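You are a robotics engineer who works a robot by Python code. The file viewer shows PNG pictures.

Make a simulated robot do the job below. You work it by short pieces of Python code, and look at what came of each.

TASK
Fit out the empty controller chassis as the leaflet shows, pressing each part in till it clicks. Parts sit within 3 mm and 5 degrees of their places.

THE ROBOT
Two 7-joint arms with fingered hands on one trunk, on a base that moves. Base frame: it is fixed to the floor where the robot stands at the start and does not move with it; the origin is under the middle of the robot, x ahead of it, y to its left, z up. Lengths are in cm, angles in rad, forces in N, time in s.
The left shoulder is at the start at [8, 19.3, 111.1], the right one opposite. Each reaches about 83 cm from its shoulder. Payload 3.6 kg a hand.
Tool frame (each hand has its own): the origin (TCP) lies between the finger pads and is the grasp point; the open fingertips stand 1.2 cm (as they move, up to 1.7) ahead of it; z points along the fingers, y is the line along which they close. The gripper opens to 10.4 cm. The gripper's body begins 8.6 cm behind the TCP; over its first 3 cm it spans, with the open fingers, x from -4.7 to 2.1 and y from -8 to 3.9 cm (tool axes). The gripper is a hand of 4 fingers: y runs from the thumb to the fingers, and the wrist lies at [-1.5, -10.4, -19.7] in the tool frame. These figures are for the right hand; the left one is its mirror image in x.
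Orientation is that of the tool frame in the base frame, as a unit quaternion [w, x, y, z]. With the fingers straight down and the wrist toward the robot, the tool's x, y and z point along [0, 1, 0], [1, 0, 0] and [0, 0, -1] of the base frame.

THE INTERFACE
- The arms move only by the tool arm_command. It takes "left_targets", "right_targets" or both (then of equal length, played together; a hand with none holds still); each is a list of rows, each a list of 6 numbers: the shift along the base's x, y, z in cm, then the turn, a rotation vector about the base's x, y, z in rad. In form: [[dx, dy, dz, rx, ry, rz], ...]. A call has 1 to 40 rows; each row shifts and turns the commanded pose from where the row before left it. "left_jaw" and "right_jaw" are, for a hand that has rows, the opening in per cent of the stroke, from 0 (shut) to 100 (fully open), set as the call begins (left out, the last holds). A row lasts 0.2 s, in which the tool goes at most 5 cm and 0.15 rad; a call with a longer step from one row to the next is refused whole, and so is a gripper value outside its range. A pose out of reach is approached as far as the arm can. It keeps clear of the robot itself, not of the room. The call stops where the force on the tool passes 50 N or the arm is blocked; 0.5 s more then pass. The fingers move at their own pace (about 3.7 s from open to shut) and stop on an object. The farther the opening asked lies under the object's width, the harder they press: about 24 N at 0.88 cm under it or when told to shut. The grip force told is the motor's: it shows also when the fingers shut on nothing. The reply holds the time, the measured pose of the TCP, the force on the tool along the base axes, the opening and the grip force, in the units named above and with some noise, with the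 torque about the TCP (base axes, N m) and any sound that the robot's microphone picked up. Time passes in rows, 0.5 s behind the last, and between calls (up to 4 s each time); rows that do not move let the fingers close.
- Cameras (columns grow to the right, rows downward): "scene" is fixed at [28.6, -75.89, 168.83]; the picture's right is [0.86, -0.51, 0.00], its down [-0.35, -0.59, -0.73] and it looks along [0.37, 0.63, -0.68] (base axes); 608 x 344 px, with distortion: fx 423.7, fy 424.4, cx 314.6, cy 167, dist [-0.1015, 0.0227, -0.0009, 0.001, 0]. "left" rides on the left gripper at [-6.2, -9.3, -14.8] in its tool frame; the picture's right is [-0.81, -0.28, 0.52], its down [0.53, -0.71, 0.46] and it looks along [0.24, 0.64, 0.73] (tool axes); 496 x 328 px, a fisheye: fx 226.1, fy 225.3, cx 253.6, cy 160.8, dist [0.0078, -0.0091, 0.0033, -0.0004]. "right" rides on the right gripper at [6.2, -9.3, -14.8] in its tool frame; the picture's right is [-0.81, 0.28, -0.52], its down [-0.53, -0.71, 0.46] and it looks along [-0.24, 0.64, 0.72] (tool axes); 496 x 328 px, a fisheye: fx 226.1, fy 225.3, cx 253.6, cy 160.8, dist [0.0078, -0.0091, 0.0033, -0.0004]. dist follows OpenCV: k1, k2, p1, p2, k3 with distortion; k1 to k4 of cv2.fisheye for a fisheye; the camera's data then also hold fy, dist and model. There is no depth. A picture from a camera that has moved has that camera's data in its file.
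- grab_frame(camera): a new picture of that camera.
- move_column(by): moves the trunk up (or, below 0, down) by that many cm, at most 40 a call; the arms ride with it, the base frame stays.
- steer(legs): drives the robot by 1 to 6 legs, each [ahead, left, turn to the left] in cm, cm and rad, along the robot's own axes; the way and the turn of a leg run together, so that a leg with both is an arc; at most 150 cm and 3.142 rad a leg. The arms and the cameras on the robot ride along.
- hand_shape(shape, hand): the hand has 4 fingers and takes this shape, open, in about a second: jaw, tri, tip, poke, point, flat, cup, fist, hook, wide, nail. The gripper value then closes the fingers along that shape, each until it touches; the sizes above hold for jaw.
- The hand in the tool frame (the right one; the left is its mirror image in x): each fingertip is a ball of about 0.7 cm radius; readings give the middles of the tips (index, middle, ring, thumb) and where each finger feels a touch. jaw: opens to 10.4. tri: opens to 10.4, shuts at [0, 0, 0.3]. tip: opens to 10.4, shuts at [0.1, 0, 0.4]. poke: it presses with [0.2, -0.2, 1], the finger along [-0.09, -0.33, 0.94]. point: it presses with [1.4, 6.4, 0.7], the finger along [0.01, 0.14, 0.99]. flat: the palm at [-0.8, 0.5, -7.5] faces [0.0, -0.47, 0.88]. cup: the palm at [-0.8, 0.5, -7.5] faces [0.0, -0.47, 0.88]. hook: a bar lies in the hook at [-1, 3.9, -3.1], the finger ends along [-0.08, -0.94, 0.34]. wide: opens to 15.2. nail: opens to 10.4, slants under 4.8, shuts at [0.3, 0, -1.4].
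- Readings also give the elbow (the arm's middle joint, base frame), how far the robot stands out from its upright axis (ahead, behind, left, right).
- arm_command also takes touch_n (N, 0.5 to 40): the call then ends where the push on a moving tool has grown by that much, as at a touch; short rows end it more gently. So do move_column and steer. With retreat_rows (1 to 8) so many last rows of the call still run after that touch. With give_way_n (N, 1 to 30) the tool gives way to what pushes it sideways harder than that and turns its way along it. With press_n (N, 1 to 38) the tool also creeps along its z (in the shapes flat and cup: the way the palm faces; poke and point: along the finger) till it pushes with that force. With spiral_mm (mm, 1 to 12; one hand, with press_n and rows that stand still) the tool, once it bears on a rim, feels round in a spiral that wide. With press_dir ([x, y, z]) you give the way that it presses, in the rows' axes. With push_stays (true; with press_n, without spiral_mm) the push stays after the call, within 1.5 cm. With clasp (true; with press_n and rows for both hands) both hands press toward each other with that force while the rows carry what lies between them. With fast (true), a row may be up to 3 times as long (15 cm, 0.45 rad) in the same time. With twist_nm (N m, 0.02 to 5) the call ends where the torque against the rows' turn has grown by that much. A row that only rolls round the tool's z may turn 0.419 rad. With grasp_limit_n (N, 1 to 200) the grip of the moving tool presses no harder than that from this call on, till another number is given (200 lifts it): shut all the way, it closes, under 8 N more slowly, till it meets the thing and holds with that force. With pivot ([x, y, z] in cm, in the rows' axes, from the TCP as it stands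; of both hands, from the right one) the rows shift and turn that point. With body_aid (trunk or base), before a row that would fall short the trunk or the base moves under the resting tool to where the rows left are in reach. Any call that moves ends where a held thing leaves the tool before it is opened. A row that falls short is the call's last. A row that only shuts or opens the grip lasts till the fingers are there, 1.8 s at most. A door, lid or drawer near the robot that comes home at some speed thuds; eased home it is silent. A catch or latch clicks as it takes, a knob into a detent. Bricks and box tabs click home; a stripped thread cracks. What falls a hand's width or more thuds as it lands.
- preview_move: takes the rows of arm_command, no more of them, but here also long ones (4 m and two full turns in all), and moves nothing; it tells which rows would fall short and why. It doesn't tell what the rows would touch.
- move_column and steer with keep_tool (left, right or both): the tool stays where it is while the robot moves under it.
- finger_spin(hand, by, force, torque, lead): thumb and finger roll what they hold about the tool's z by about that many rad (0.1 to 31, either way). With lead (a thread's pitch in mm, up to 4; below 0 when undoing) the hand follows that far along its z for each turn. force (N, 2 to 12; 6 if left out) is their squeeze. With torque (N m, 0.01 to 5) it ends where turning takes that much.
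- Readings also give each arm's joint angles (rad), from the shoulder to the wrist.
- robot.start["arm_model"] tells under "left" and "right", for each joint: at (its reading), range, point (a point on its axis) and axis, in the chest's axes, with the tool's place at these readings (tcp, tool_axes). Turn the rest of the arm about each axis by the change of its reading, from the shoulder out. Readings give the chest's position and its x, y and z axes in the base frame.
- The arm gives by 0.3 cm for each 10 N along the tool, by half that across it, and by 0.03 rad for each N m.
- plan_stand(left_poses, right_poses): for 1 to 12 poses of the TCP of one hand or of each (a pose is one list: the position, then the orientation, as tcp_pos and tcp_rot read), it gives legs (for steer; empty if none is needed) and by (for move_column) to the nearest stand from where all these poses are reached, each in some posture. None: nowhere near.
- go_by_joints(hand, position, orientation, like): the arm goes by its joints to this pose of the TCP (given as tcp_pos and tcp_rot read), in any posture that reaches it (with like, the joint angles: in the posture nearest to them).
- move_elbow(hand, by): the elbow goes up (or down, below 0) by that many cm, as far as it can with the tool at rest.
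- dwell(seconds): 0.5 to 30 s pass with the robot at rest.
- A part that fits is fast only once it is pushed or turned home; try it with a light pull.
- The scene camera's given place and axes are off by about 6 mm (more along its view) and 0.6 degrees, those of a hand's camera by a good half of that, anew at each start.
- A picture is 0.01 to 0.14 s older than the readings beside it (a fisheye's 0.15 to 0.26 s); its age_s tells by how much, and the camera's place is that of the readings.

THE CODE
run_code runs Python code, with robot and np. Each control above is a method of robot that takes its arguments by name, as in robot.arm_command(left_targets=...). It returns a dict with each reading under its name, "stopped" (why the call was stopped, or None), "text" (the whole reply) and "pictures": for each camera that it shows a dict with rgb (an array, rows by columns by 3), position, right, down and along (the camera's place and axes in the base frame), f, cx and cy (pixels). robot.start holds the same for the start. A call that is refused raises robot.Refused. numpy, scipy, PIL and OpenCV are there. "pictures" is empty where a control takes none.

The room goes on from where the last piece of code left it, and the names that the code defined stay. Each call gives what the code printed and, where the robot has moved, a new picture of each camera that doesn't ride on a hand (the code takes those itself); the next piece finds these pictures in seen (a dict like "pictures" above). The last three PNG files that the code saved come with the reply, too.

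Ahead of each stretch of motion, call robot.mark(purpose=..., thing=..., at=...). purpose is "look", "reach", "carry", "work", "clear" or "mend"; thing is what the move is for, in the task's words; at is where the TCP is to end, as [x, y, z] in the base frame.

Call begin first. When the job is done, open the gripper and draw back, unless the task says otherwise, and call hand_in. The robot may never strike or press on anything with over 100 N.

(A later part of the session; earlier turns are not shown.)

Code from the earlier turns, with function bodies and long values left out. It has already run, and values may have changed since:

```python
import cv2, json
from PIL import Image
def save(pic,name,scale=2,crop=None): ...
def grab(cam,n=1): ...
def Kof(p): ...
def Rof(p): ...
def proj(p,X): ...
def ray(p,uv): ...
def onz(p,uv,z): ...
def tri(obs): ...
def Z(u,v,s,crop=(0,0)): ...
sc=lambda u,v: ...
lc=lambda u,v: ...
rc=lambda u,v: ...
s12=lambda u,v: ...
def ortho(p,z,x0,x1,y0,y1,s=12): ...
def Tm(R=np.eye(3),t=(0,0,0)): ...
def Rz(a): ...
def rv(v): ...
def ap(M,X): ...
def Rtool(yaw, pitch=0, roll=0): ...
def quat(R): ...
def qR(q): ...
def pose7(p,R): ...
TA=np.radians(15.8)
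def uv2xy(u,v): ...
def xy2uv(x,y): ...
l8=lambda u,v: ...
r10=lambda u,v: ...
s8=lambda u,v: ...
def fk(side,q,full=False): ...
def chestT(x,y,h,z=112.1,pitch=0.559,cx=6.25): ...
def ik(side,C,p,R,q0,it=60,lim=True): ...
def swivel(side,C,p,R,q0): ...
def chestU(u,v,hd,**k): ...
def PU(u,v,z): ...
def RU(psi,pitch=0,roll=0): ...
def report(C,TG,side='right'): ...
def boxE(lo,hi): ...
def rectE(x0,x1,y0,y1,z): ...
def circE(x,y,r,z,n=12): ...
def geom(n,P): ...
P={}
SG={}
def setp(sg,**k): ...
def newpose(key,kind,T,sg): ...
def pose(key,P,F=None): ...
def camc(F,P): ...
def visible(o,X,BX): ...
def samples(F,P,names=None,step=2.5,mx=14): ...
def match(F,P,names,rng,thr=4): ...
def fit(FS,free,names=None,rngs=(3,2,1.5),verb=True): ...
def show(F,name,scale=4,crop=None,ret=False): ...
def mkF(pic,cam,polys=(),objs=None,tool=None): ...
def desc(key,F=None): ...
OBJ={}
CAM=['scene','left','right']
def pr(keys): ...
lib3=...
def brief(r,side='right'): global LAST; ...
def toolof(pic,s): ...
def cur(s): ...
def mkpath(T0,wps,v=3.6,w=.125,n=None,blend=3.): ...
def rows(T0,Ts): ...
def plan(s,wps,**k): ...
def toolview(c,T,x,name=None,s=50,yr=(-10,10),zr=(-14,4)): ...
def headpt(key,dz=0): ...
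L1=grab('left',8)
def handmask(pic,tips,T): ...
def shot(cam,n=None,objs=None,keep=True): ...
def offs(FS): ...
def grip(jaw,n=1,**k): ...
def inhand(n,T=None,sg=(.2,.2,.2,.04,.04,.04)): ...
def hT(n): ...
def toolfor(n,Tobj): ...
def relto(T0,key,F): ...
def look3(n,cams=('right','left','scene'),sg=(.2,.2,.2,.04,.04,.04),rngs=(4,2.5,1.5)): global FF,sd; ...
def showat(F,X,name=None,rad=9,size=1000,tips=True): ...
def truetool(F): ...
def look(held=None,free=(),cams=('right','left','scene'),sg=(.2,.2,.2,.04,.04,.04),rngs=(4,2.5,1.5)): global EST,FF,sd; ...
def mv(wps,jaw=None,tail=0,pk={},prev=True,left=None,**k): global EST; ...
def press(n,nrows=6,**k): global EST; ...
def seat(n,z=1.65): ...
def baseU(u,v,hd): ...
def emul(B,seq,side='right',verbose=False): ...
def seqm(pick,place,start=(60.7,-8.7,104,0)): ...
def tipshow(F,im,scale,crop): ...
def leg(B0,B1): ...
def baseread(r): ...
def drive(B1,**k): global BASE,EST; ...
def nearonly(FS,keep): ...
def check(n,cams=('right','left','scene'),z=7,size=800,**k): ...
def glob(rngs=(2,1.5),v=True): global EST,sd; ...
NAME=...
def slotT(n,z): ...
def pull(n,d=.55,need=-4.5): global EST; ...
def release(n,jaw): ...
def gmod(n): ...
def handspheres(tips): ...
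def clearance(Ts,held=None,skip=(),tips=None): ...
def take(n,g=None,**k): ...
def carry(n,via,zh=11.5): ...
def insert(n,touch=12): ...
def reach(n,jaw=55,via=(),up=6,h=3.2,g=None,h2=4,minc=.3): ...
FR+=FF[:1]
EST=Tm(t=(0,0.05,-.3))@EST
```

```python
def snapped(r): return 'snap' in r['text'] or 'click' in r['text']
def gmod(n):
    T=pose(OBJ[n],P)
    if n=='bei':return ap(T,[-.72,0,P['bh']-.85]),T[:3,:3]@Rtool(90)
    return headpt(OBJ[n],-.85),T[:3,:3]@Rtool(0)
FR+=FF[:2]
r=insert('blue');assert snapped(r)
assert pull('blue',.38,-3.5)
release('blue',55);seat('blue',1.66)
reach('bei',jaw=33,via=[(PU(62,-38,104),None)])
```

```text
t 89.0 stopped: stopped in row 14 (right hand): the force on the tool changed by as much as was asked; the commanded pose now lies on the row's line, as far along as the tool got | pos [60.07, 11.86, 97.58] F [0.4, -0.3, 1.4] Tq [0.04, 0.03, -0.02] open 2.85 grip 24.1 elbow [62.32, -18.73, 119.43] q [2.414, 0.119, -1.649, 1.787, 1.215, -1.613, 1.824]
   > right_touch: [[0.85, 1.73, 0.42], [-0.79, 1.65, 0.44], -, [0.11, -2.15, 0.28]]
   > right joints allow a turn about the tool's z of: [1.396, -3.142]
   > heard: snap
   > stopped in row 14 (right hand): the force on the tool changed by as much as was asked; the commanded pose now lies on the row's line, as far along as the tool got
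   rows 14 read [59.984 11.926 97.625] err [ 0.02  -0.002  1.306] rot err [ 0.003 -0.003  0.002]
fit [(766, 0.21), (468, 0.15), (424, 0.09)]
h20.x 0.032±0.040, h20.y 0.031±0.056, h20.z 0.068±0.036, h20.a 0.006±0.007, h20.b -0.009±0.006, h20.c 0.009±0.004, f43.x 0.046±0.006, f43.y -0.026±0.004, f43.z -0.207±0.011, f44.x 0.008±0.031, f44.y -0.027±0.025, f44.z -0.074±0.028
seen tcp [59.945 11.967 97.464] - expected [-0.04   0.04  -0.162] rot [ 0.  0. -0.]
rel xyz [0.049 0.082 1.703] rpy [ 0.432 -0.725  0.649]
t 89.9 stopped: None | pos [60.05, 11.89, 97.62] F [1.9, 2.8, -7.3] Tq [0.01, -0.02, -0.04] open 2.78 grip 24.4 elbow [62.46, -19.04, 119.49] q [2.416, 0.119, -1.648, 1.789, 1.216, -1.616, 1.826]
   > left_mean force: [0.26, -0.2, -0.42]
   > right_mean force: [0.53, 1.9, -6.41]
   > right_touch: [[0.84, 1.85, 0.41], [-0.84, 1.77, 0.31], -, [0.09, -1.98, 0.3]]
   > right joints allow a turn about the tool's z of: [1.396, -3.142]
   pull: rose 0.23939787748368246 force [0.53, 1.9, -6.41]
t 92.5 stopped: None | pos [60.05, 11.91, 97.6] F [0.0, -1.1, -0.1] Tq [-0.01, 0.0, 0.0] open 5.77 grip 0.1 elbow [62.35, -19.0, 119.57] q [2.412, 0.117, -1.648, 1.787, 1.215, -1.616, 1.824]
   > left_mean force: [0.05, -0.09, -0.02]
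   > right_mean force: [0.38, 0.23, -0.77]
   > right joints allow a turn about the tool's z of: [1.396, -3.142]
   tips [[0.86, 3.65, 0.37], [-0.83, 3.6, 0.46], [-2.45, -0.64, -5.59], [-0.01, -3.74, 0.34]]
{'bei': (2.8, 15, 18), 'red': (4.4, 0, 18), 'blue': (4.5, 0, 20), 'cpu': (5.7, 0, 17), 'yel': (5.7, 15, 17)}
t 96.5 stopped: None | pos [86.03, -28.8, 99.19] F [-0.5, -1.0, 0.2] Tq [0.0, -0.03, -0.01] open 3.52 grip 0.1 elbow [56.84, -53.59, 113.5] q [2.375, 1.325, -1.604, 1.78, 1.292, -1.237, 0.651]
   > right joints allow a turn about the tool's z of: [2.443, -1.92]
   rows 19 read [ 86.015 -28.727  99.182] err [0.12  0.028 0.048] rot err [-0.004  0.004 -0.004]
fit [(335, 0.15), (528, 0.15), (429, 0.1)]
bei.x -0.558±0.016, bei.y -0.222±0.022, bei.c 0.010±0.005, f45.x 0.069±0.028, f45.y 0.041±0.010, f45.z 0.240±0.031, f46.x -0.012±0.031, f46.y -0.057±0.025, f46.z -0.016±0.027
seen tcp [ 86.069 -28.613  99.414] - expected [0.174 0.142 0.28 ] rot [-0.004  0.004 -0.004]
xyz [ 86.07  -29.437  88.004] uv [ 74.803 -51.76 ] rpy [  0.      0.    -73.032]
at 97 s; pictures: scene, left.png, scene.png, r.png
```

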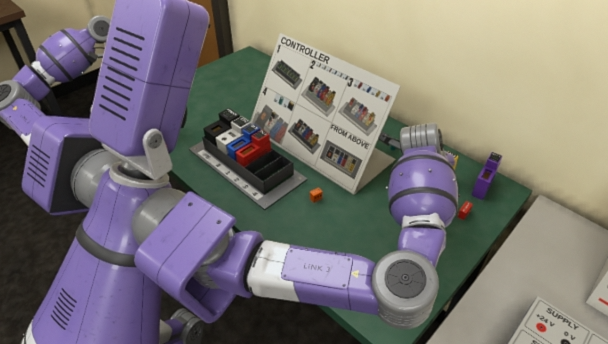

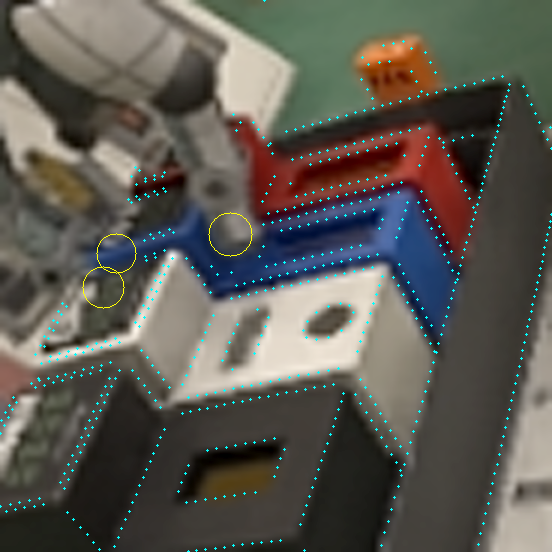

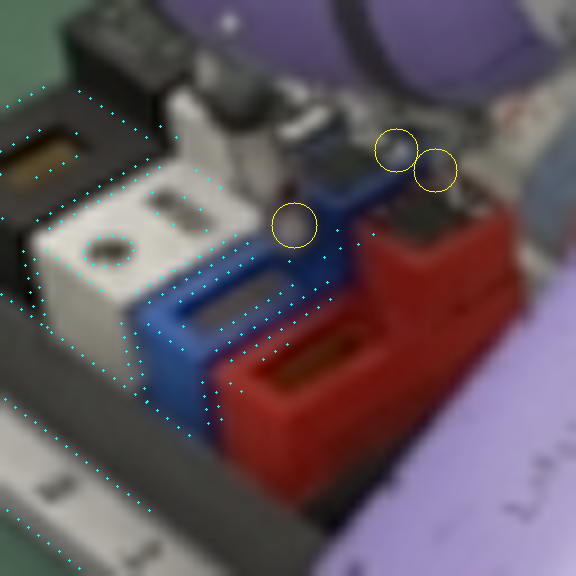

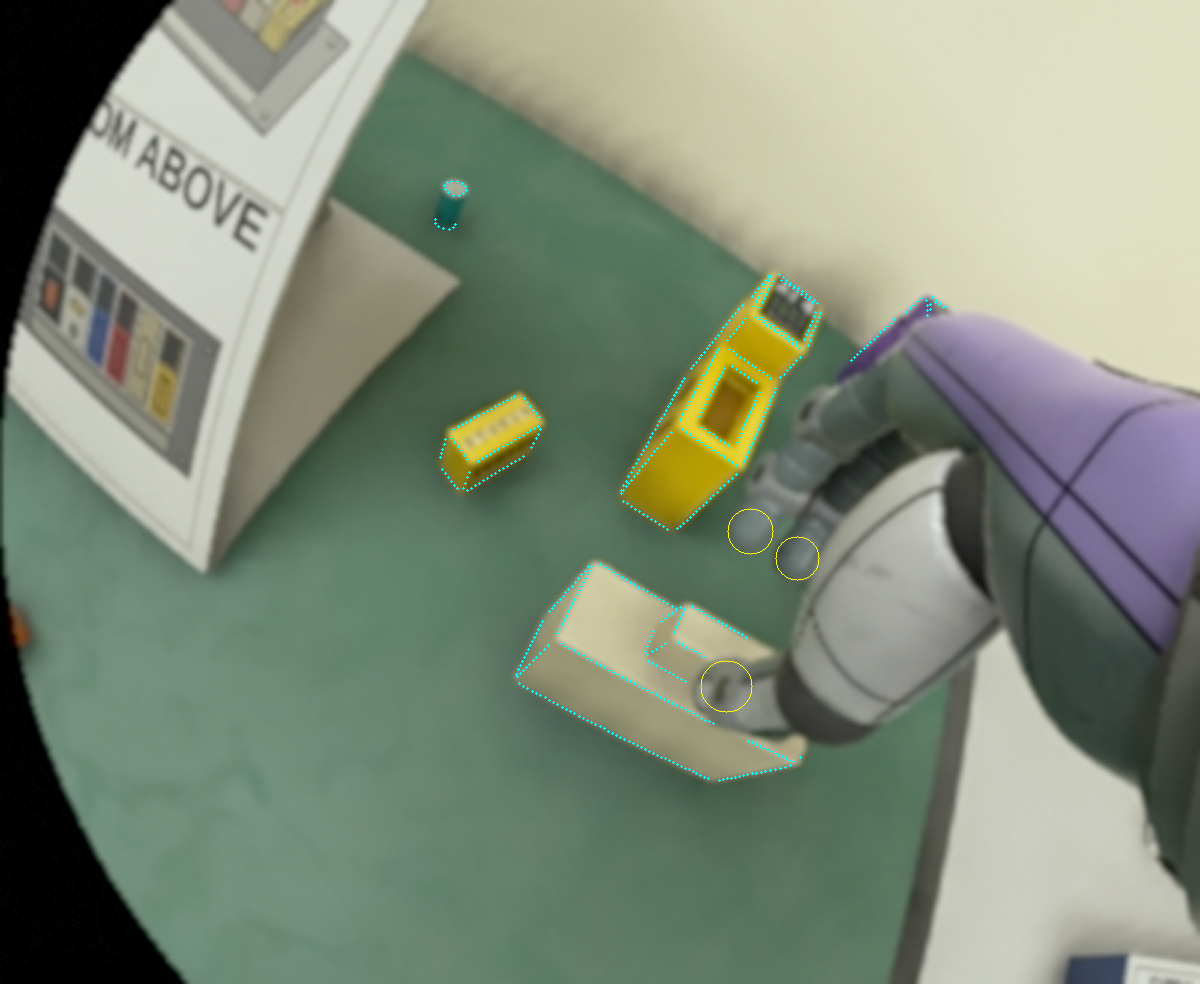

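```python
lib3b=lib3[lib3.index('def mkpath'):].replace("n=int(np.ceil(N*.1/v+1.6))","n=int(np.ceil(N*.1/v+2.4))").replace("sp=np.minimum(1,np.minimum(np.arange(n)+1,n-np.arange(n))/2.5)","sp=np.minimum(1,np.minimum((np.arange(n)+1)/2.5,(n-np.arange(n)-.55)/3))");exec(lib3b)
EST[2,3]=99.22
take('bei')
carry('bei',[(EST[:3,3]+[0,0,4],None),(PU(66,-48,105),RU(15)),(PU(58,-28,109),RU(60))],zh=6.3)
```

```text
corr [-0.209 -0.136 -3.285]
t 98.4 stopped: None | pos [85.81, -28.95, 95.95] F [-0.2, -0.1, -0.2] Tq [0.03, -0.02, -0.05] open 3.52 grip 0.1 elbow [56.33, -54.08, 112.31] q [2.306, 1.358, -1.625, 1.824, 1.236, -1.15, 0.686]
   > right joints allow a turn about the tool's z of: [2.618, -2.094]
   rows 6 read [ 85.857 -28.848  95.941] err [-0.003 -0.099  0.006] rot err [ 0.    -0.009  0.001]
t 100.7 stopped: None | pos [85.8, -28.94, 95.94] F [1.2, 0.1, -0.7] Tq [0.06, 0.03, 0.01] open 0.79 grip 23.9 elbow [56.33, -54.08, 112.31] q [2.306, 1.358, -1.625, 1.824, 1.236, -1.15, 0.686]
   > left_mean force: [0.11, 0.09, 0.06]
   > right_mean force: [0.18, 0.03, 0.14]
   > right_touch: [[0.72, 0.69, 0.47], [-1.16, 0.47, 0.36], -, [-0.1, -0.84, 0.31]]
   > right joints allow a turn about the tool's z of: [2.618, -2.094]
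   tips [[0.69, 0.99, 0.34], [-1.13, 0.87, 0.26], [-2.5, -0.77, -6.2], [0.02, -1.34, 0.37]]
fit [(346, 0.14)]
h22.x -0.076±0.021, h22.y -0.325±0.032, h22.z 0.037±0.083, h22.a -0.033±0.005, h22.b 0.014±0.004, h22.c 0.011±0.005, f47.x -0.069±0.029, f47.y -0.055±0.010, f47.z -0.086±0.028
seen tcp [ 85.822 -28.798  95.844] - expected [-0.038 -0.049 -0.091] rot [ 0.001 -0.008  0.001]
rel xyz [-0.025 -0.31  -0.055] rpy [-1.396  0.693  0.642]
{'red': (0.6, 18, 'held'), 'ch': (1.2, 18, 'held'), 'blue': (4.4, 18, 'held'), 'rp': (6.2, 0, 'held'), 'yp': (6.5, 0, 'held')}
t 104.9 stopped: None | pos [58.34, 3.48, 102.3] F [-0.7, -0.3, -0.1] Tq [0.01, 0.02, 0.0] open 0.77 grip 23.6 elbow [65.52, -35.14, 116.0] q [2.316, 0.653, -1.442, 1.953, 1.838, -1.061, -0.082]
   > right_touch: [[0.74, 0.57, 0.39], [-1.06, 0.52, 0.27], -, [-0.18, -0.96, 0.32]]
   > right joints allow a turn about the tool's z of: [3.491, -2.793]
   rows 20 read [ 58.358   3.54  102.298] err [-0.082 -0.084  0.104] rot err [-0.001  0.001  0.002]
fit [(456, 0.16), (533, 0.15), (442, 0.12)]
h23.x 0.281±0.019, h23.y -0.150±0.023, h23.z 0.267±0.037, h23.a 0.007±0.005, h23.b -0.017±0.004, h23.c -0.029±0.005, f48.x -0.002±0.011, f48.y -0.001±0.012, f48.z 0.050±0.018, f49.x -0.005±0.031, f49.y -0.081±0.024, f49.z -0.044±0.027
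seen tcp [ 58.373   3.599 102.347] - expected [-0.067 -0.025  0.152] rot [-0.001  0.001  0.002]
rel xyz [ 0.204 -0.159  6.719] rpy [ 0.375 -0.906 -1.595]
at 105 s; pictures: scene, right.png, left.png, scene.png
```

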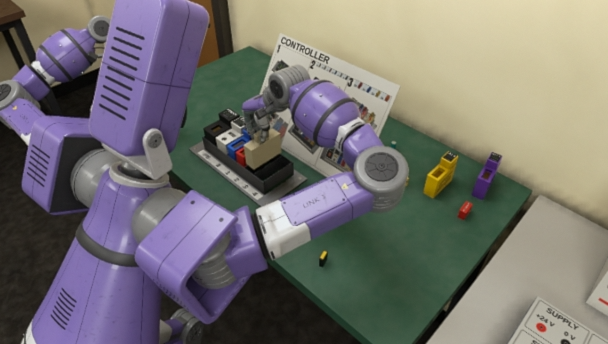

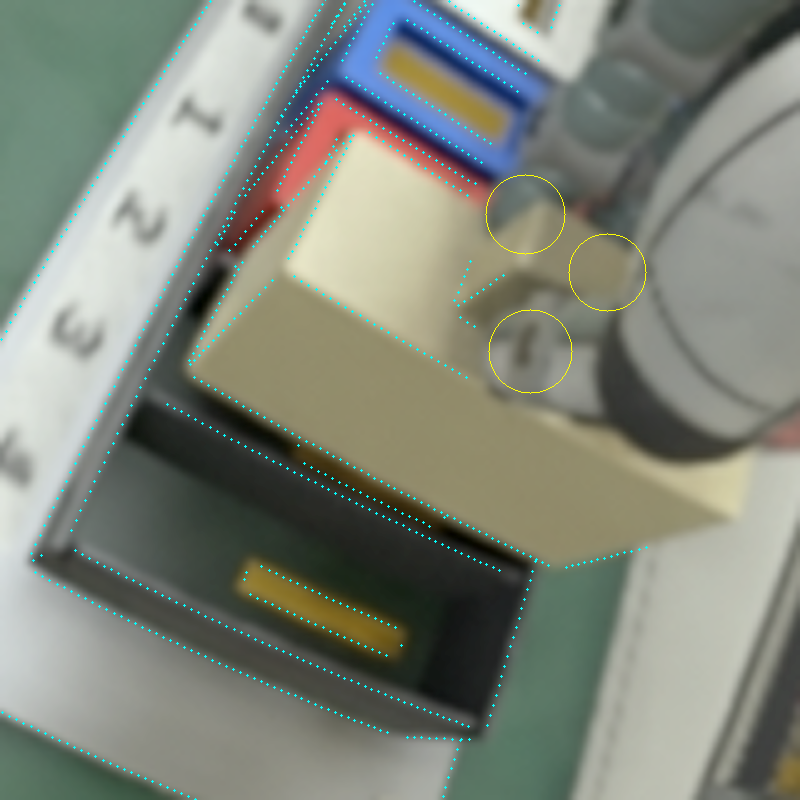

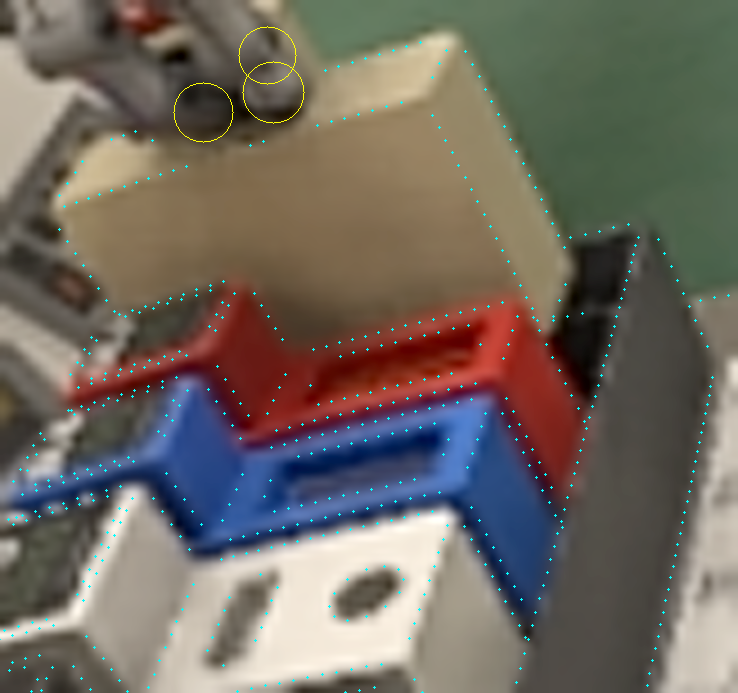

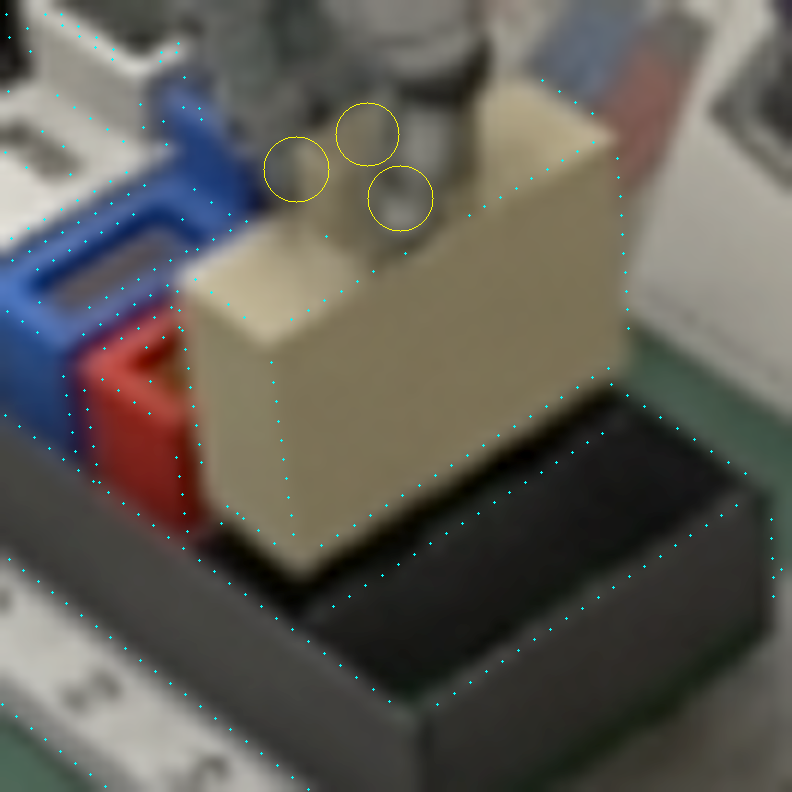

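```python
k=OBJ['bei']
for a in'xyz':SG[FF[0]['off']+'.'+a]=.2
SG[k+'.z']=.06;P[k+'.z']=0;P[k+'.y']=0
sd=fit(FF,[k,'redS','blueS','cpuS','psS']+offs(FF),rngs=(3,2.5,2,1.5));pr([k]+offs(FF));print(relto(slotT('bei',0),k,FF[0])[1]);print(truetool(FF[0])[:3,3])
for n in('red','blue','cpu','ps'):print(n,relto(slotT(n,0),n+'S',FF[0])[1])
for F in FF:showat(F,slotT('bei',7)[:3,3],size=900,rad=10)
```

```text
fit [(460, 0.1), (535, 0.16), (444, 0.11)]
h23.x 0.299±0.019, h23.y -0.087±0.023, h23.z 0.088±0.041, h23.a 0.007±0.005, h23.b -0.015±0.004, h23.c -0.028±0.004, f48.x 0.023±0.012, f48.y 0.008±0.013, f48.z 0.005±0.034, f49.x 0.029±0.035, f49.y -0.042±0.030, f49.z -0.087±0.041
rel xyz [ 0.248 -0.095  6.495] rpy [ 0.39  -0.818 -1.528]
[ 58.399   3.608 102.302]
red rel xyz [0.067 0.033 1.61 ] rpy [-0.128 -0.178  0.219]
blue rel xyz [0.032 0.037 1.597] rpy [0.188 0.074 0.29 ]
cpu rel xyz [0.072 0.066 1.599] rpy [ 0.263 -0.281  0.462]
ps rel xyz [ 0.019 -0.015  1.626] rpy [-0.6    0.119  0.215]
at 105 s; pictures: right.png, left.png, scene.png
```

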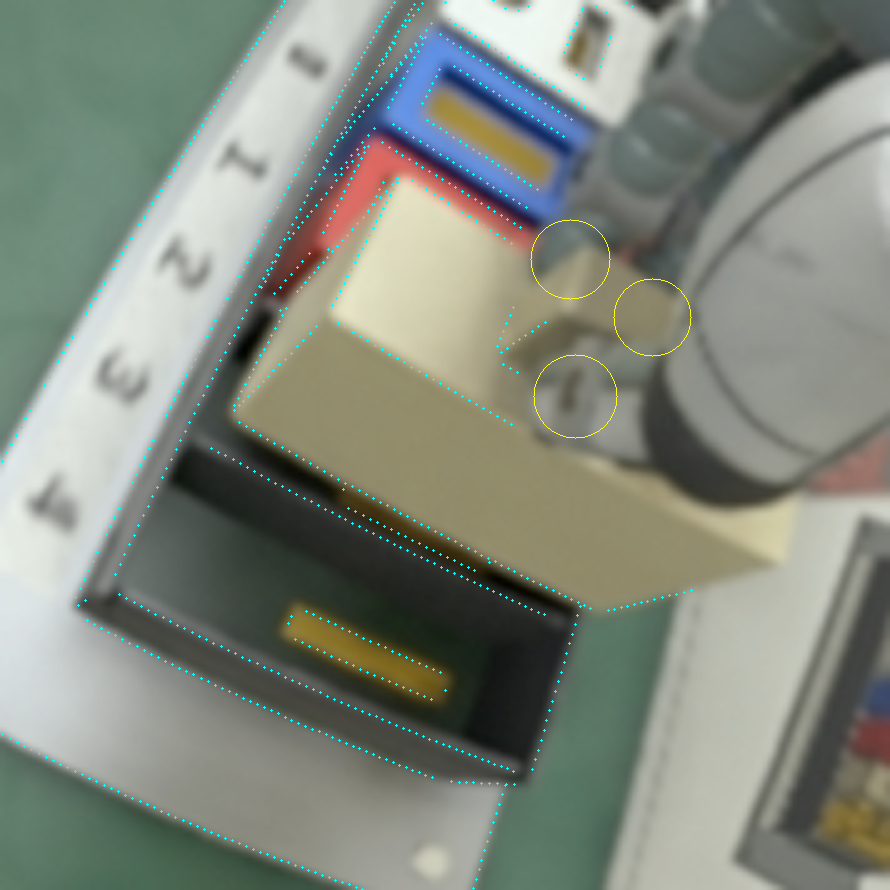

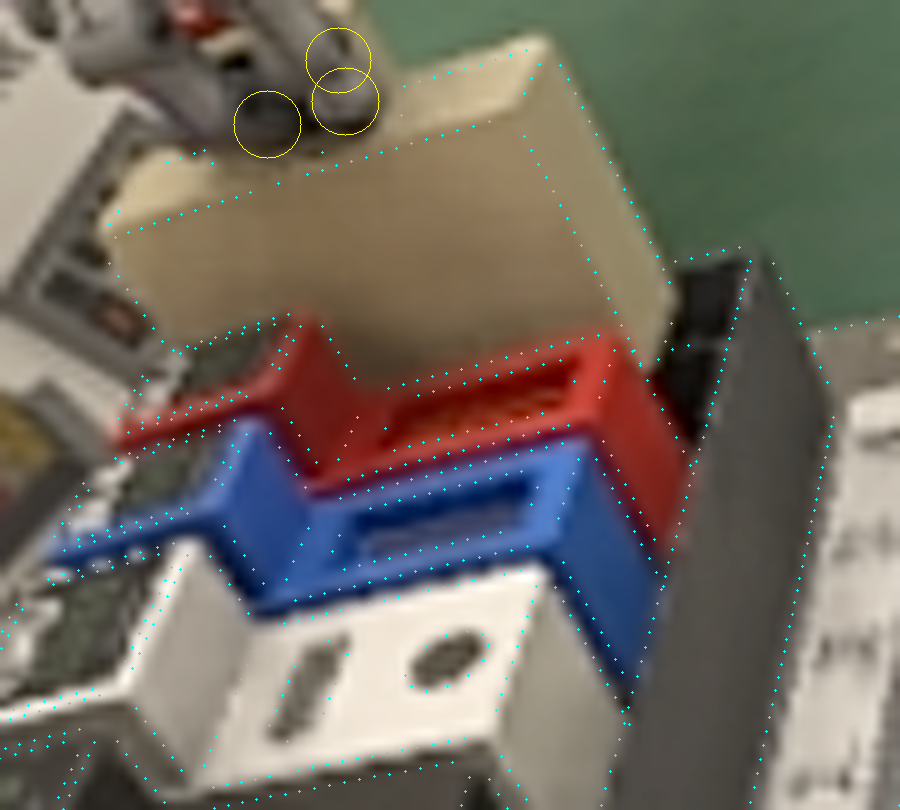

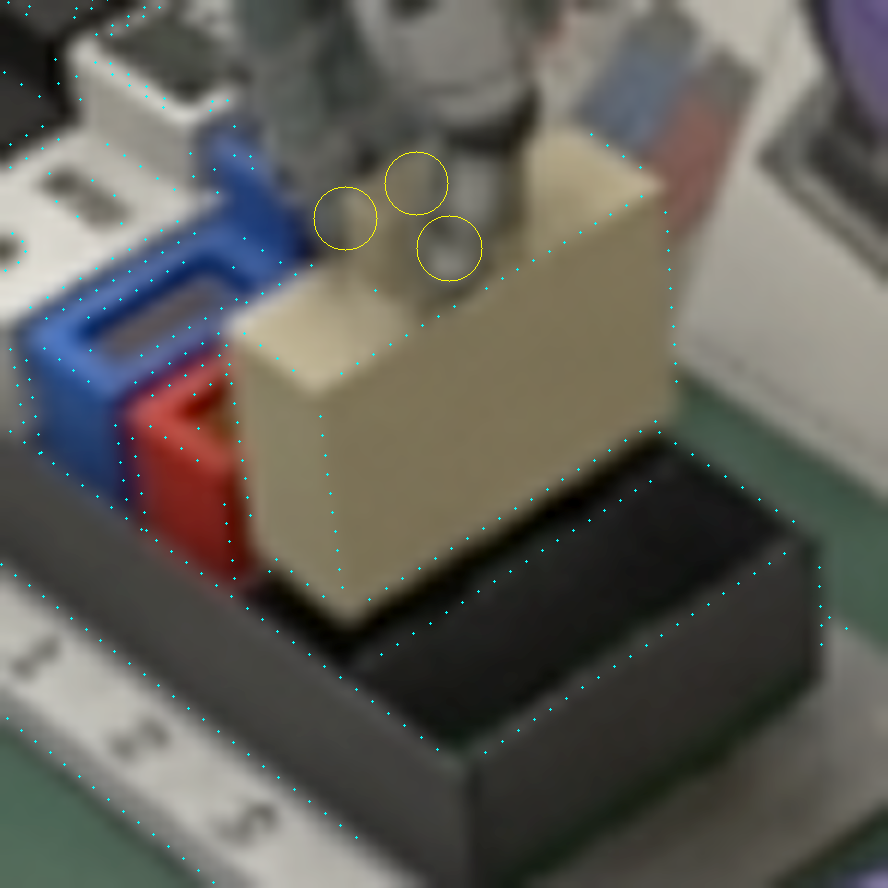

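```python
EST=truetool(FF[0]);FR+=FF
r=insert('bei');assert snapped(r)
assert pull('bei',.38,-3)
release('bei',22);seat('bei',1.6)
reach('yel',jaw=55,via=[(PU(60,-36,104),RU(35)),(PU(75,-50,104),RU(3))])
```

```text
t 108.2 stopped: stopped in row 14 (right hand): the force on the tool changed by as much as was asked; the commanded pose now lies on the row's line, as far along as the tool got | pos [58.35, 3.43, 97.5] F [-0.4, -0.2, 2.5] Tq [-0.01, -0.01, 0.01] open 0.78 grip 24.5 elbow [66.04, -35.16, 113.61] q [2.225, 0.654, -1.494, 1.977, 1.759, -0.997, -0.115]
   > right_touch: [[0.63, 0.53, 0.35], [-1.08, 0.54, 0.37], -, [-0.31, -0.89, 0.31]]
   > right joints allow a turn about the tool's z of: [3.665, -2.793]
   > heard: snap
   > stopped in row 14 (right hand): the force on the tool changed by as much as was asked; the commanded pose now lies on the row's line, as far along as the tool got
   rows 15 read [58.275  3.501 97.482] err [ 0.045 -0.183  1.161] rot err [ 0.002 -0.009  0.002]
fit [(425, 0.11), (517, 0.15), (438, 0.11)]
h24.x -0.056±0.043, h24.y -0.079±0.104, h24.z 0.036±0.056, h24.a -0.013±0.015, h24.b 0.010±0.007, h24.c 0.001±0.009, f50.x 0.070±0.008, f50.y 0.166±0.010, f50.z -0.106±0.013, f51.x 0.040±0.032, f51.y 0.003±0.027, f51.z -0.116±0.028
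seen tcp [58.269  3.738 97.357] - expected [-0.006  0.237 -0.125] rot [0. 0. 0.]
rel xyz [ 0.071 -0.041  1.581] rpy [-0.757  0.044  0.185]
t 109.0 stopped: None | pos [58.22, 3.6, 97.54] F [2.1, 3.0, -5.7] Tq [0.03, 0.01, -0.01] open 0.78 grip 23.9 elbow [66.24, -35.07, 113.74] q [2.227, 0.651, -1.492, 1.972, 1.768, -1.007, -0.117]
   > left_mean force: [0.33, 0.1, 0.34]
   > right_mean force: [0.71, 3.05, -5.91]
   > right_touch: [[0.65, 0.48, 0.36], [-1.12, 0.49, 0.31], -, [-0.29, -0.9, 0.14]]
   > right joints allow a turn about the tool's z of: [3.665, -2.793]
   pull: rose 0.12243489198283442 force [0.71, 3.05, -5.91]
t 111.3 stopped: None | pos [58.23, 3.59, 97.51] F [-0.5, 0.0, -0.4] Tq [-0.01, -0.02, -0.01] open 2.47 grip 0.1 elbow [66.24, -35.07, 113.74] q [2.225, 0.651, -1.492, 1.97, 1.766, -1.005, -0.117]
   > left_mean force: [-0.19, 0.06, 0.14]
   > right_mean force: [-0.43, 0.33, 0.05]
   > right joints allow a turn about the tool's z of: [3.665, -2.793]
   tips [[0.88, 1.84, 0.41], [-0.7, 1.89, 0.32], [-2.48, -0.7, -5.69], [-0.04, -1.97, 0.36]]
{'yel': (1.2, 20, 17), 'bei': (4.2, 0, 17), 'red': (4.7, 0, 18), 'leaf': (5.3, 20, 3), 'pur': (6.8, 20, 25)}
t 116.2 stopped: None | pos [100.65, -22.49, 99.24] F [0.1, 0.0, 0.3] Tq [-0.03, 0.0, 0.01] open 5.62 grip 0.0 elbow [65.61, -39.12, 114.48] q [2.269, 0.782, -1.55, 0.871, 1.41, -1.103, 0.279]
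   > right joints allow a turn about the tool's z of: [1.047, -0.524]
   rows 24 read [100.556 -22.358  99.215] err [-0.041 -0.238 -0.011] rot err [0.008 0.006 0.001]
fit [(330, 0.13), (549, 0.15), (441, 0.12)]
yel.x -0.259±0.019, yel.y 0.471±0.014, yel.c -0.000±0.003, f52.x 0.198±0.015, f52.y -0.060±0.013, f52.z 0.244±0.022, f53.x 0.030±0.030, f53.y -0.030±0.025, f53.z -0.088±0.026
seen tcp [100.66  -22.287  99.435] - expected [ 0.063 -0.166  0.209] rot [0.008 0.006 0.001]
xyz [ 97.906 -22.913  88.004] uv [ 87.968 -48.705] rpy [ 0.     0.    16.688]
at 116 s; pictures: scene, left.png, scene.png, r.png
```

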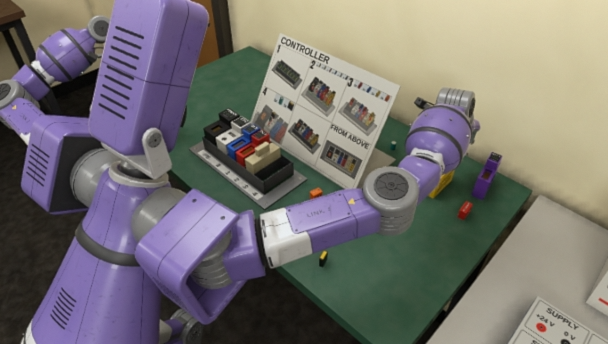

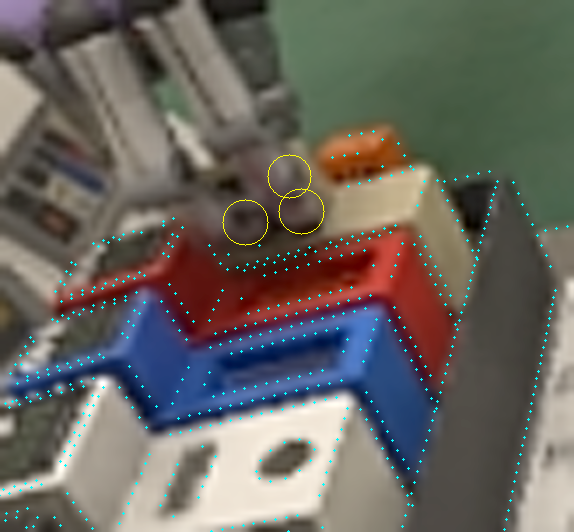

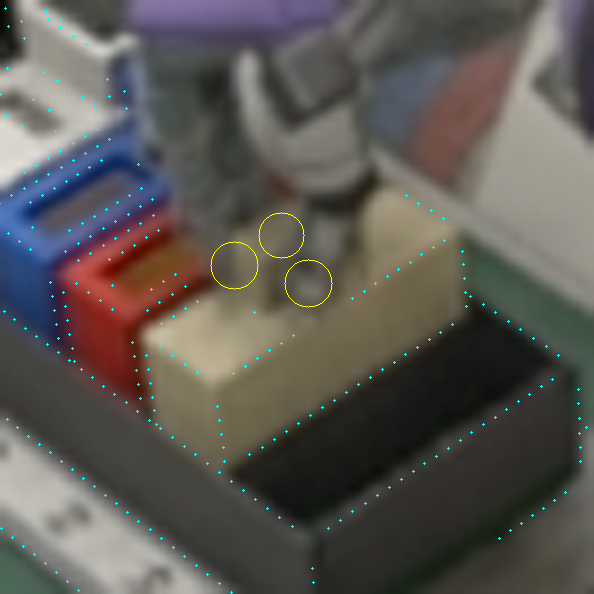

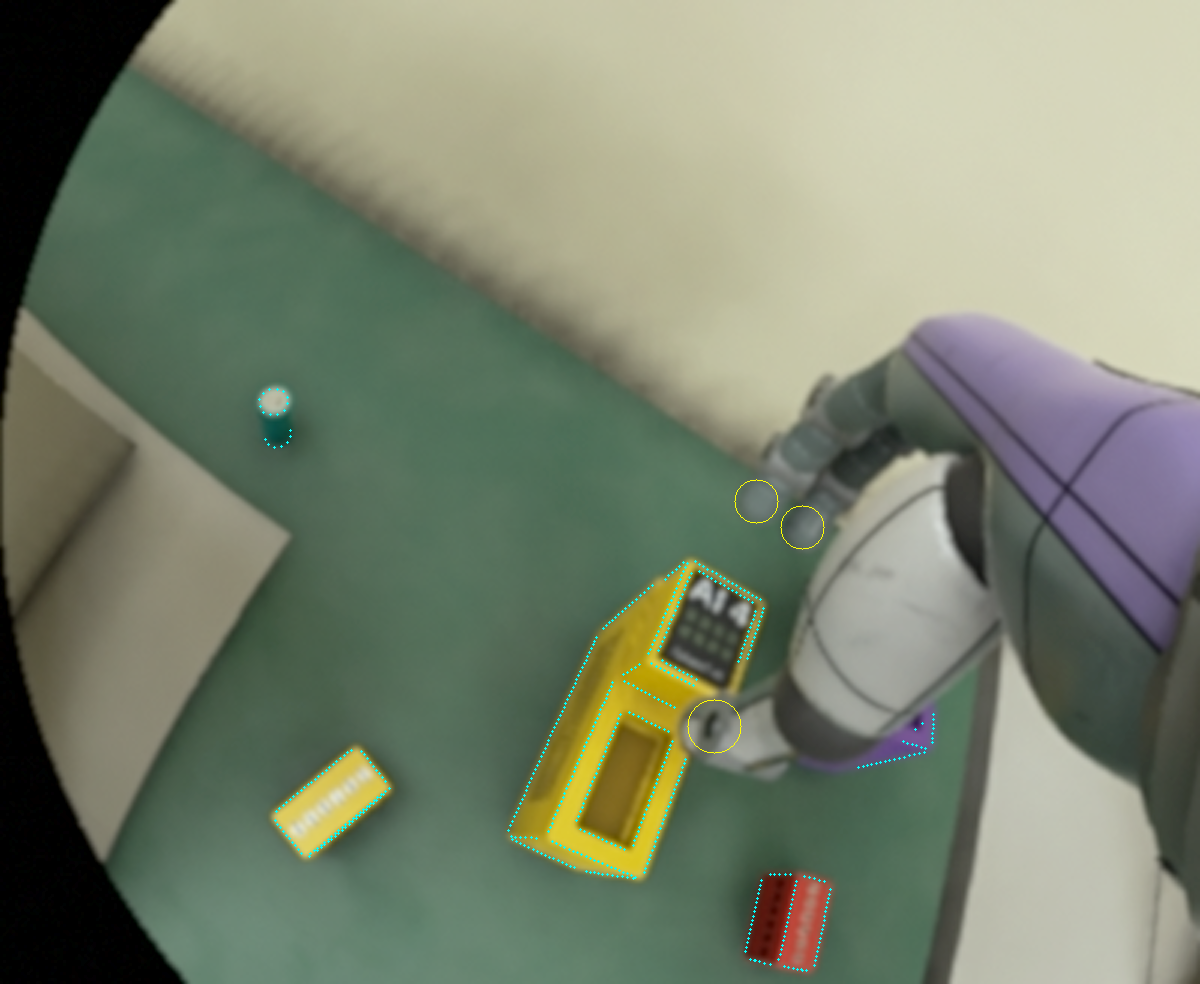

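```python
def orthoU(F,z=89.5,u0=38,u1=108,v0=-72,v1=54,s=6):
    c=camc(F,P);us=np.arange(u1,u0,-1/s);vs=np.arange(v1,v0,-1/s);U,V=np.meshgrid(us,vs,indexing='ij');X=np.c_[U.ravel(),V.ravel(),np.full(U.size,z)]@Rz(TA).T
    uv=proj(c,X).astype(np.float32);mx,my=uv[:,0].reshape(U.shape),uv[:,1].reshape(U.shape)
    im=cv2.remap(c['rgb'],mx,my,cv2.INTER_LINEAR);m=cv2.remap(F['mask'],mx,my,cv2.INTER_NEAREST)>0
    m&=visible(c['position'],X,[(np.linalg.inv(pose('leaf',P)),geom('leaf',P)[1])]).reshape(U.shape)
    return im,m,np.linalg.norm(X-c['position'],axis=1).reshape(U.shape)
best=None
for F in FR+FF:
    im,m,d=orthoU(F);d=np.where(m,d,1e9)
    if best is None:best=np.full(d.shape,1e8);mos=np.zeros_like(im);mos[:]=(255,0,255)
    w=d<best;mos[w]=im[w];best[w]=d[w]
for u in range(40,108,10):cv2.putText(mos,str(u),(2,(108-u)*6),0,.4,(255,255,0))
for v in range(-70,54,10):cv2.putText(mos,str(v),((54-v)*6,10),0,.4,(255,255,0))
save(mos,'m.png',2);save(FF[1]['pic'],'l.png',3);save(L1,'l1.png',3)
```

```text
at 116 s; pictures: m.png, l.png, l1.png
```

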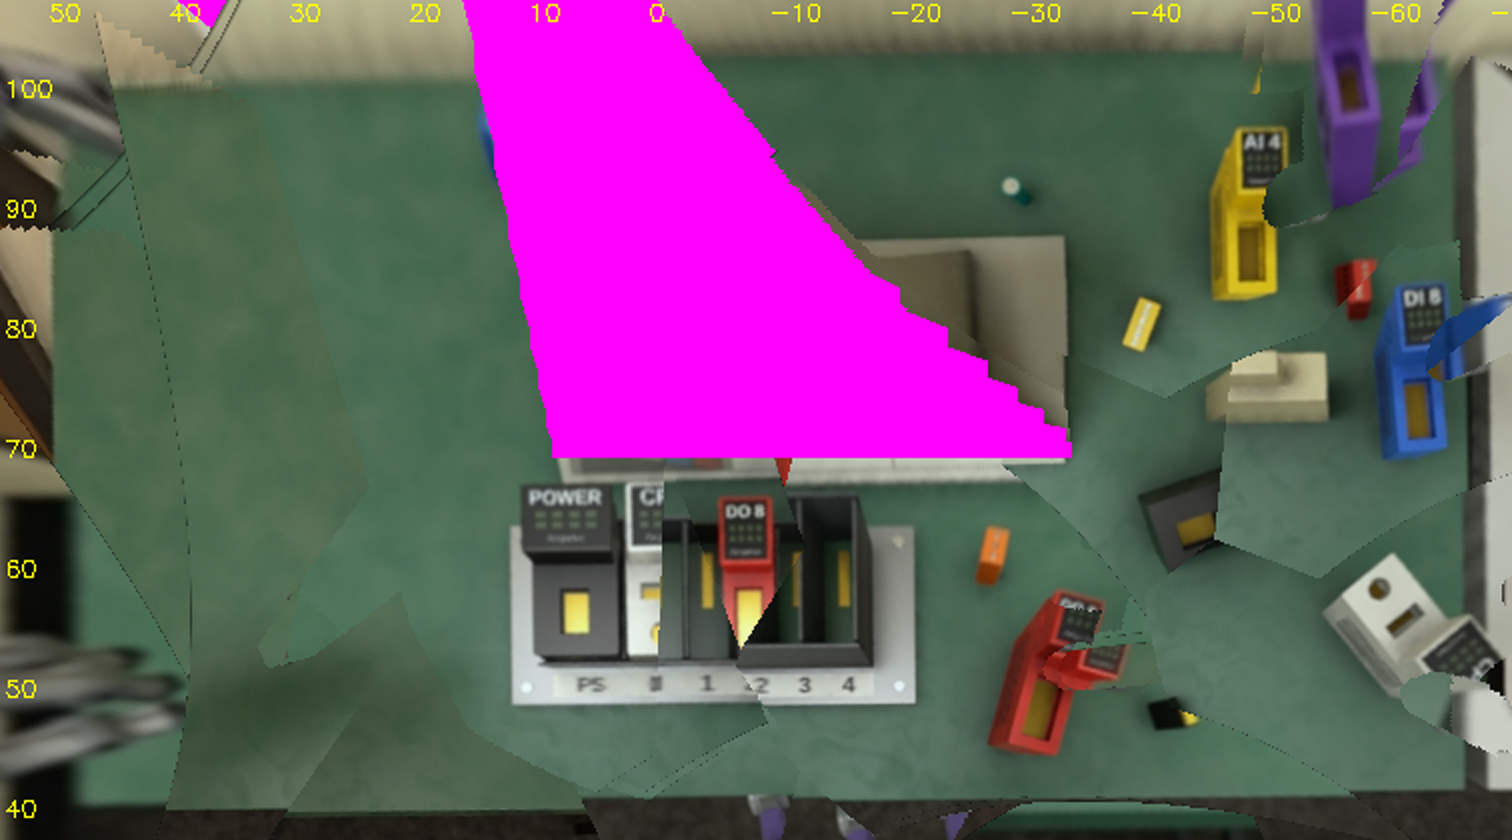

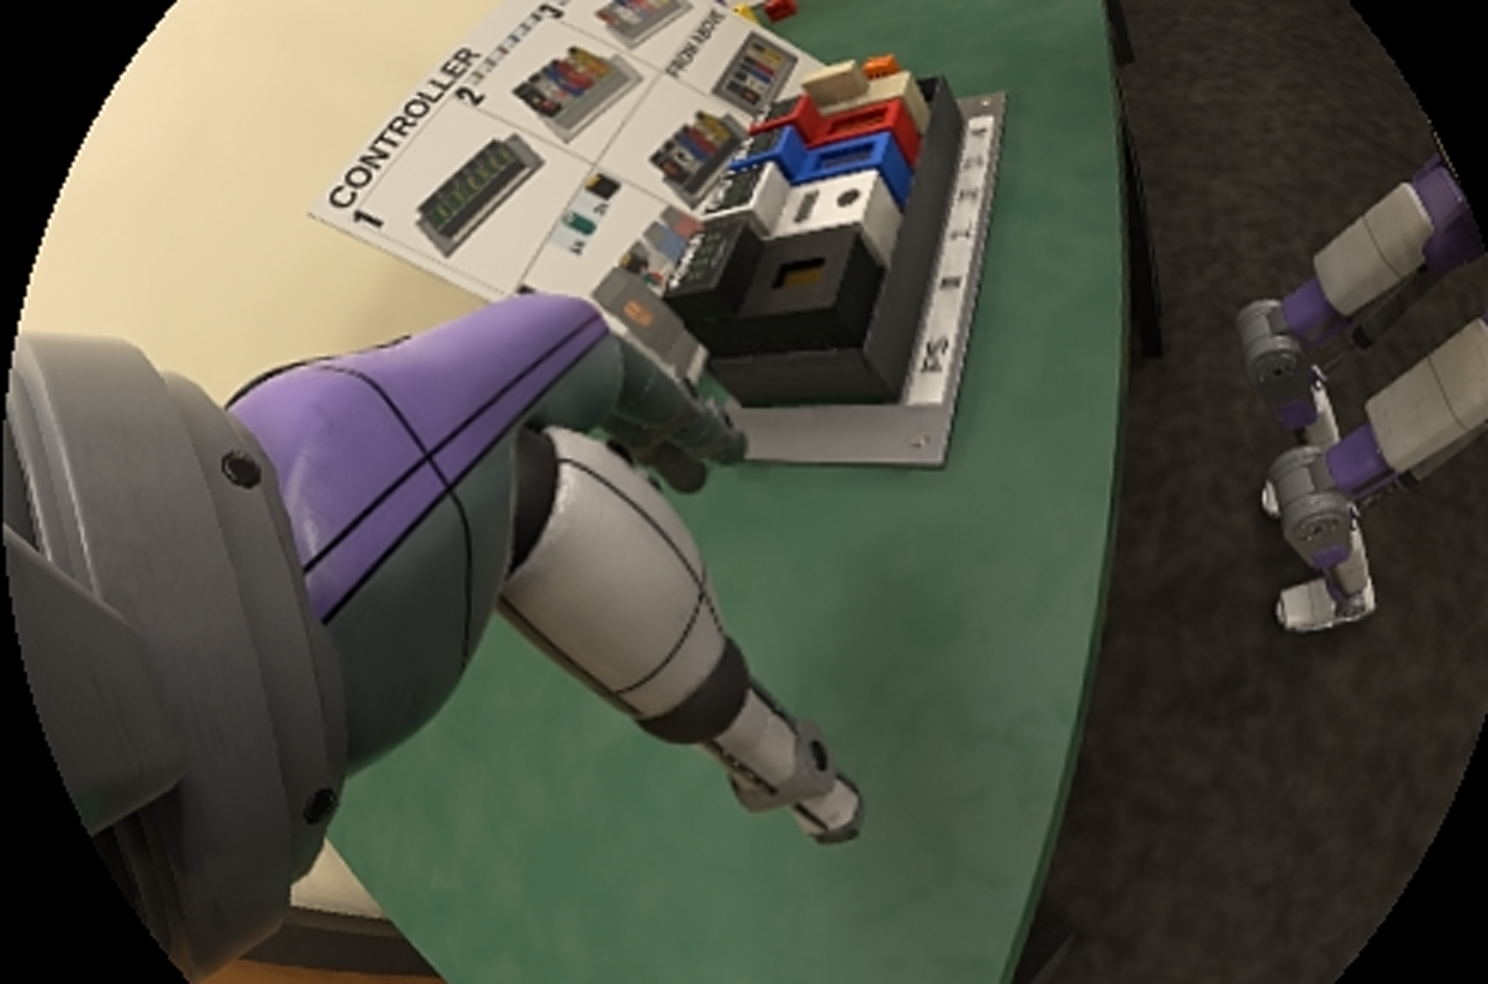

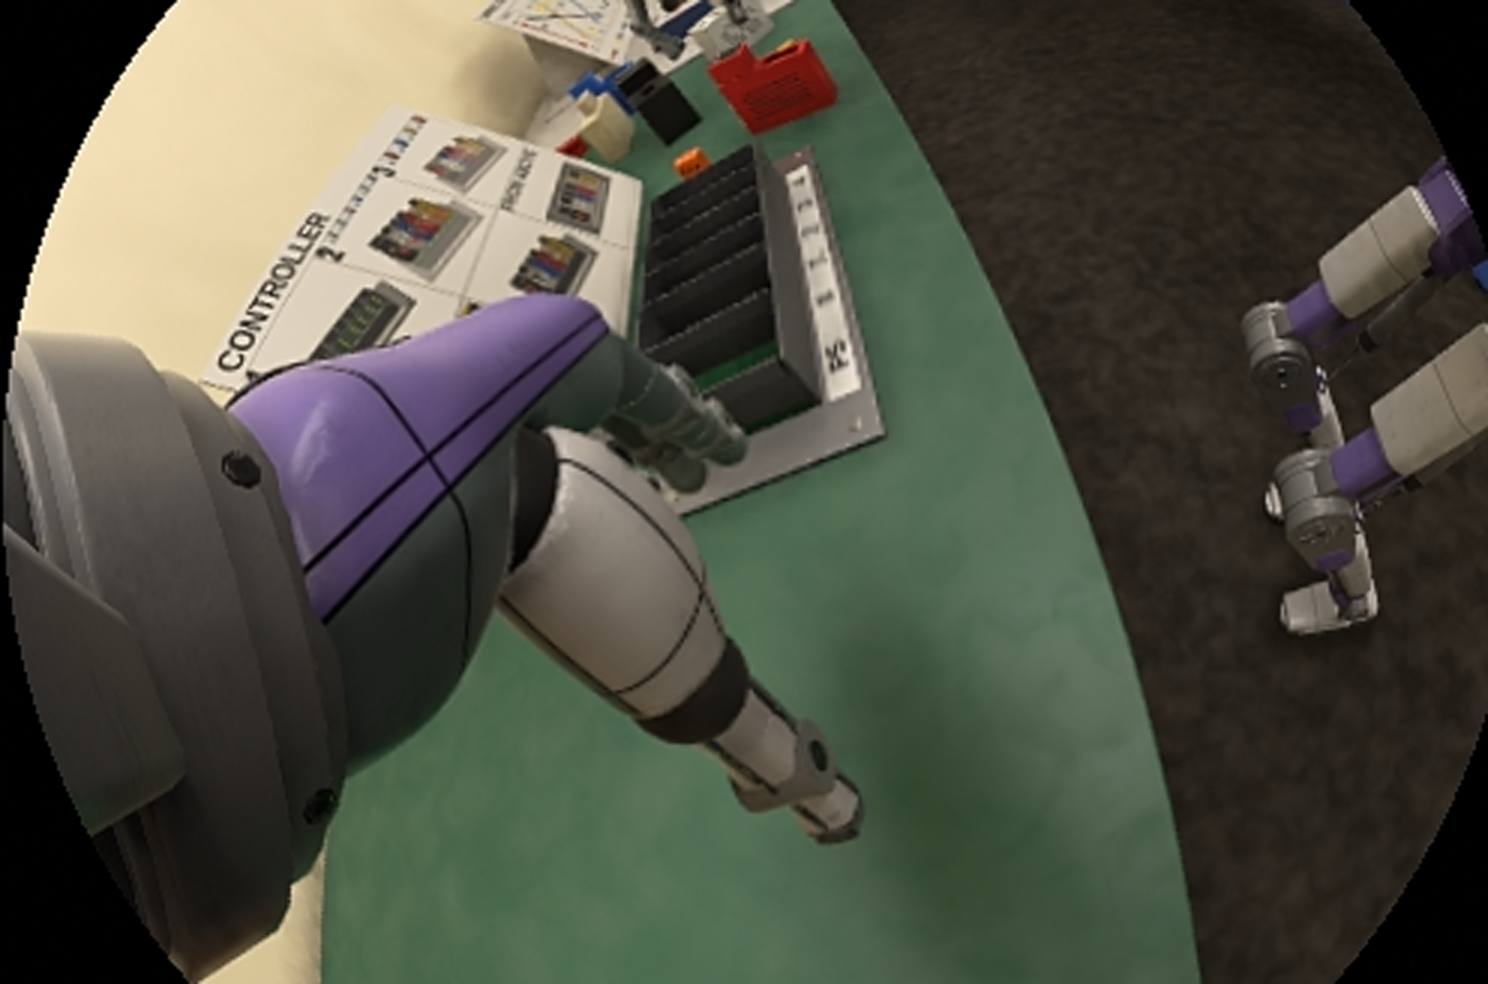

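```python
ims=[]
for i,F in enumerate(FR):
    c=camc(F,P);X=PU(96,14.5,89.5);u=proj(c,X)[0];h,w=F['mask'].shape
    if 0<u[0]<w and 0<u[1]<h and F['mask'][int(u[1]),int(u[0])] and visible(c['position'],X[None],[(np.linalg.inv(pose('leaf',P)),geom('leaf',P)[1])])[0]:
        print(i,F['cam'],u,xy2uv(*c['position'][:2]));save(F['pic'],'b.png',14,(max(0,int(u[0])-30),max(0,int(u[1])-30),int(u[0])+30,int(u[1])+30))
FR+=FF[:1];SG[FF[0]['off']+'.z']=.3
EST[2,3]=99.28
take('yel')
carry('yel',[(EST[:3,3]+[0,0,3],None),(PU(80,-49,103),RU(1)),(PU(64,-42,105),RU(1)),(PU(60.7,-28,106),RU(.7))],zh=6.2)
Image.open('b.png').save('b2.png')
```

```text
15 right [199.642  44.814] [51.407  1.123]
corr [-0.101  0.169 -3.254]
t 118.1 stopped: None | pos [100.48, -22.21, 95.97] F [0.5, 0.3, -0.2] Tq [-0.03, 0.02, -0.02] open 5.62 grip 0.0 elbow [64.98, -39.66, 113.07] q [2.206, 0.806, -1.552, 0.927, 1.375, -1.04, 0.326]
   > right joints allow a turn about the tool's z of: [1.047, -0.524]
   rows 6 read [100.475 -22.184  95.978] err [-0.085 -0.066 -0.048] rot err [ 0.003 -0.001 -0.003]
t 119.8 stopped: None | pos [100.49, -22.22, 95.95] F [0.4, 0.4, 0.0] Tq [0.0, 0.03, 0.03] open 3.15 grip 24.2 elbow [64.99, -39.94, 113.26] q [2.206, 0.806, -1.552, 0.929, 1.375, -1.04, 0.326]
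   > left_mean force: [0.27, -0.01, 0.18]
   > right_mean force: [0.26, -0.12, 0.34]
   > right_touch: [[0.82, 1.92, 0.41], [-0.78, 1.94, 0.35], -, [0.02, -1.97, 0.3]]
   > right joints allow a turn about the tool's z of: [1.047, -0.524]
   tips [[0.85, 2.29, 0.42], [-0.79, 2.25, 0.2], [-2.52, -0.74, -6.13], [-0.06, -2.43, 0.26]]
fit [(316, 0.14)]
h26.x -0.100±0.018, h26.y -0.124±0.018, h26.z 0.231±0.050, h26.a -0.005±0.003, h26.b 0.003±0.004, h26.c 0.001±0.002, f54.x 0.088±0.013, f54.y 0.130±0.009, f54.z -0.155±0.016
seen tcp [100.572 -22.036  95.803] - expected [ 0.012  0.082 -0.223] rot [ 0.003 -0.002 -0.003]
rel xyz [-0.046 -0.021 -0.   ] rpy [-0.125  0.049 -0.118]
{'bei': (0.6, 19, 'held'), 'ch': (1.1, 19, 'held'), 'red': (4.4, 19, 'held'), 'yp': (4.6, 0, 'held'), 'leaf': (5.0, 0, 4)}
t 124.2 stopped: None | pos [62.76, 0.75, 102.2] F [0.1, -1.2, -1.7] Tq [0.0, -0.05, -0.01] open 3.05 grip 24.5 elbow [64.57, -29.93, 121.23] q [2.482, 0.478, -1.564, 2.1, 1.295, -1.684, 1.749]
   > right_touch: [[0.78, 1.93, 0.42], [-0.81, 1.93, 0.35], -, [-0.04, -1.96, 0.26]]
   > right joints allow a turn about the tool's z of: [2.094, -4.189]
   rows 21 read [ 62.751   0.881 102.174] err [-0.21  -0.118  0.169] rot err [-0.003  0.005  0.002]
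fit [(1160, 0.15), (572, 0.15), (348, 0.1)]
h27.x 0.011±0.020, h27.y -0.051±0.017, h27.z -0.039±0.040, h27.a -0.007±0.003, h27.b -0.009±0.004, h27.c 0.004±0.002, f55.x 0.103±0.006, f55.y -0.062±0.006, f55.z 0.113±0.014, f56.x 0.034±0.029, f56.y -0.038±0.025, f56.z -0.099±0.026
seen tcp [ 62.845   0.949 102.262] - expected [-0.116 -0.05   0.256] rot [-0.003  0.005  0.002]
rel xyz [-0.157 -0.083  6.433] rpy [-0.449 -0.171  0.364]
at 124 s; pictures: scene, left.png, scene.png, b2.png
```

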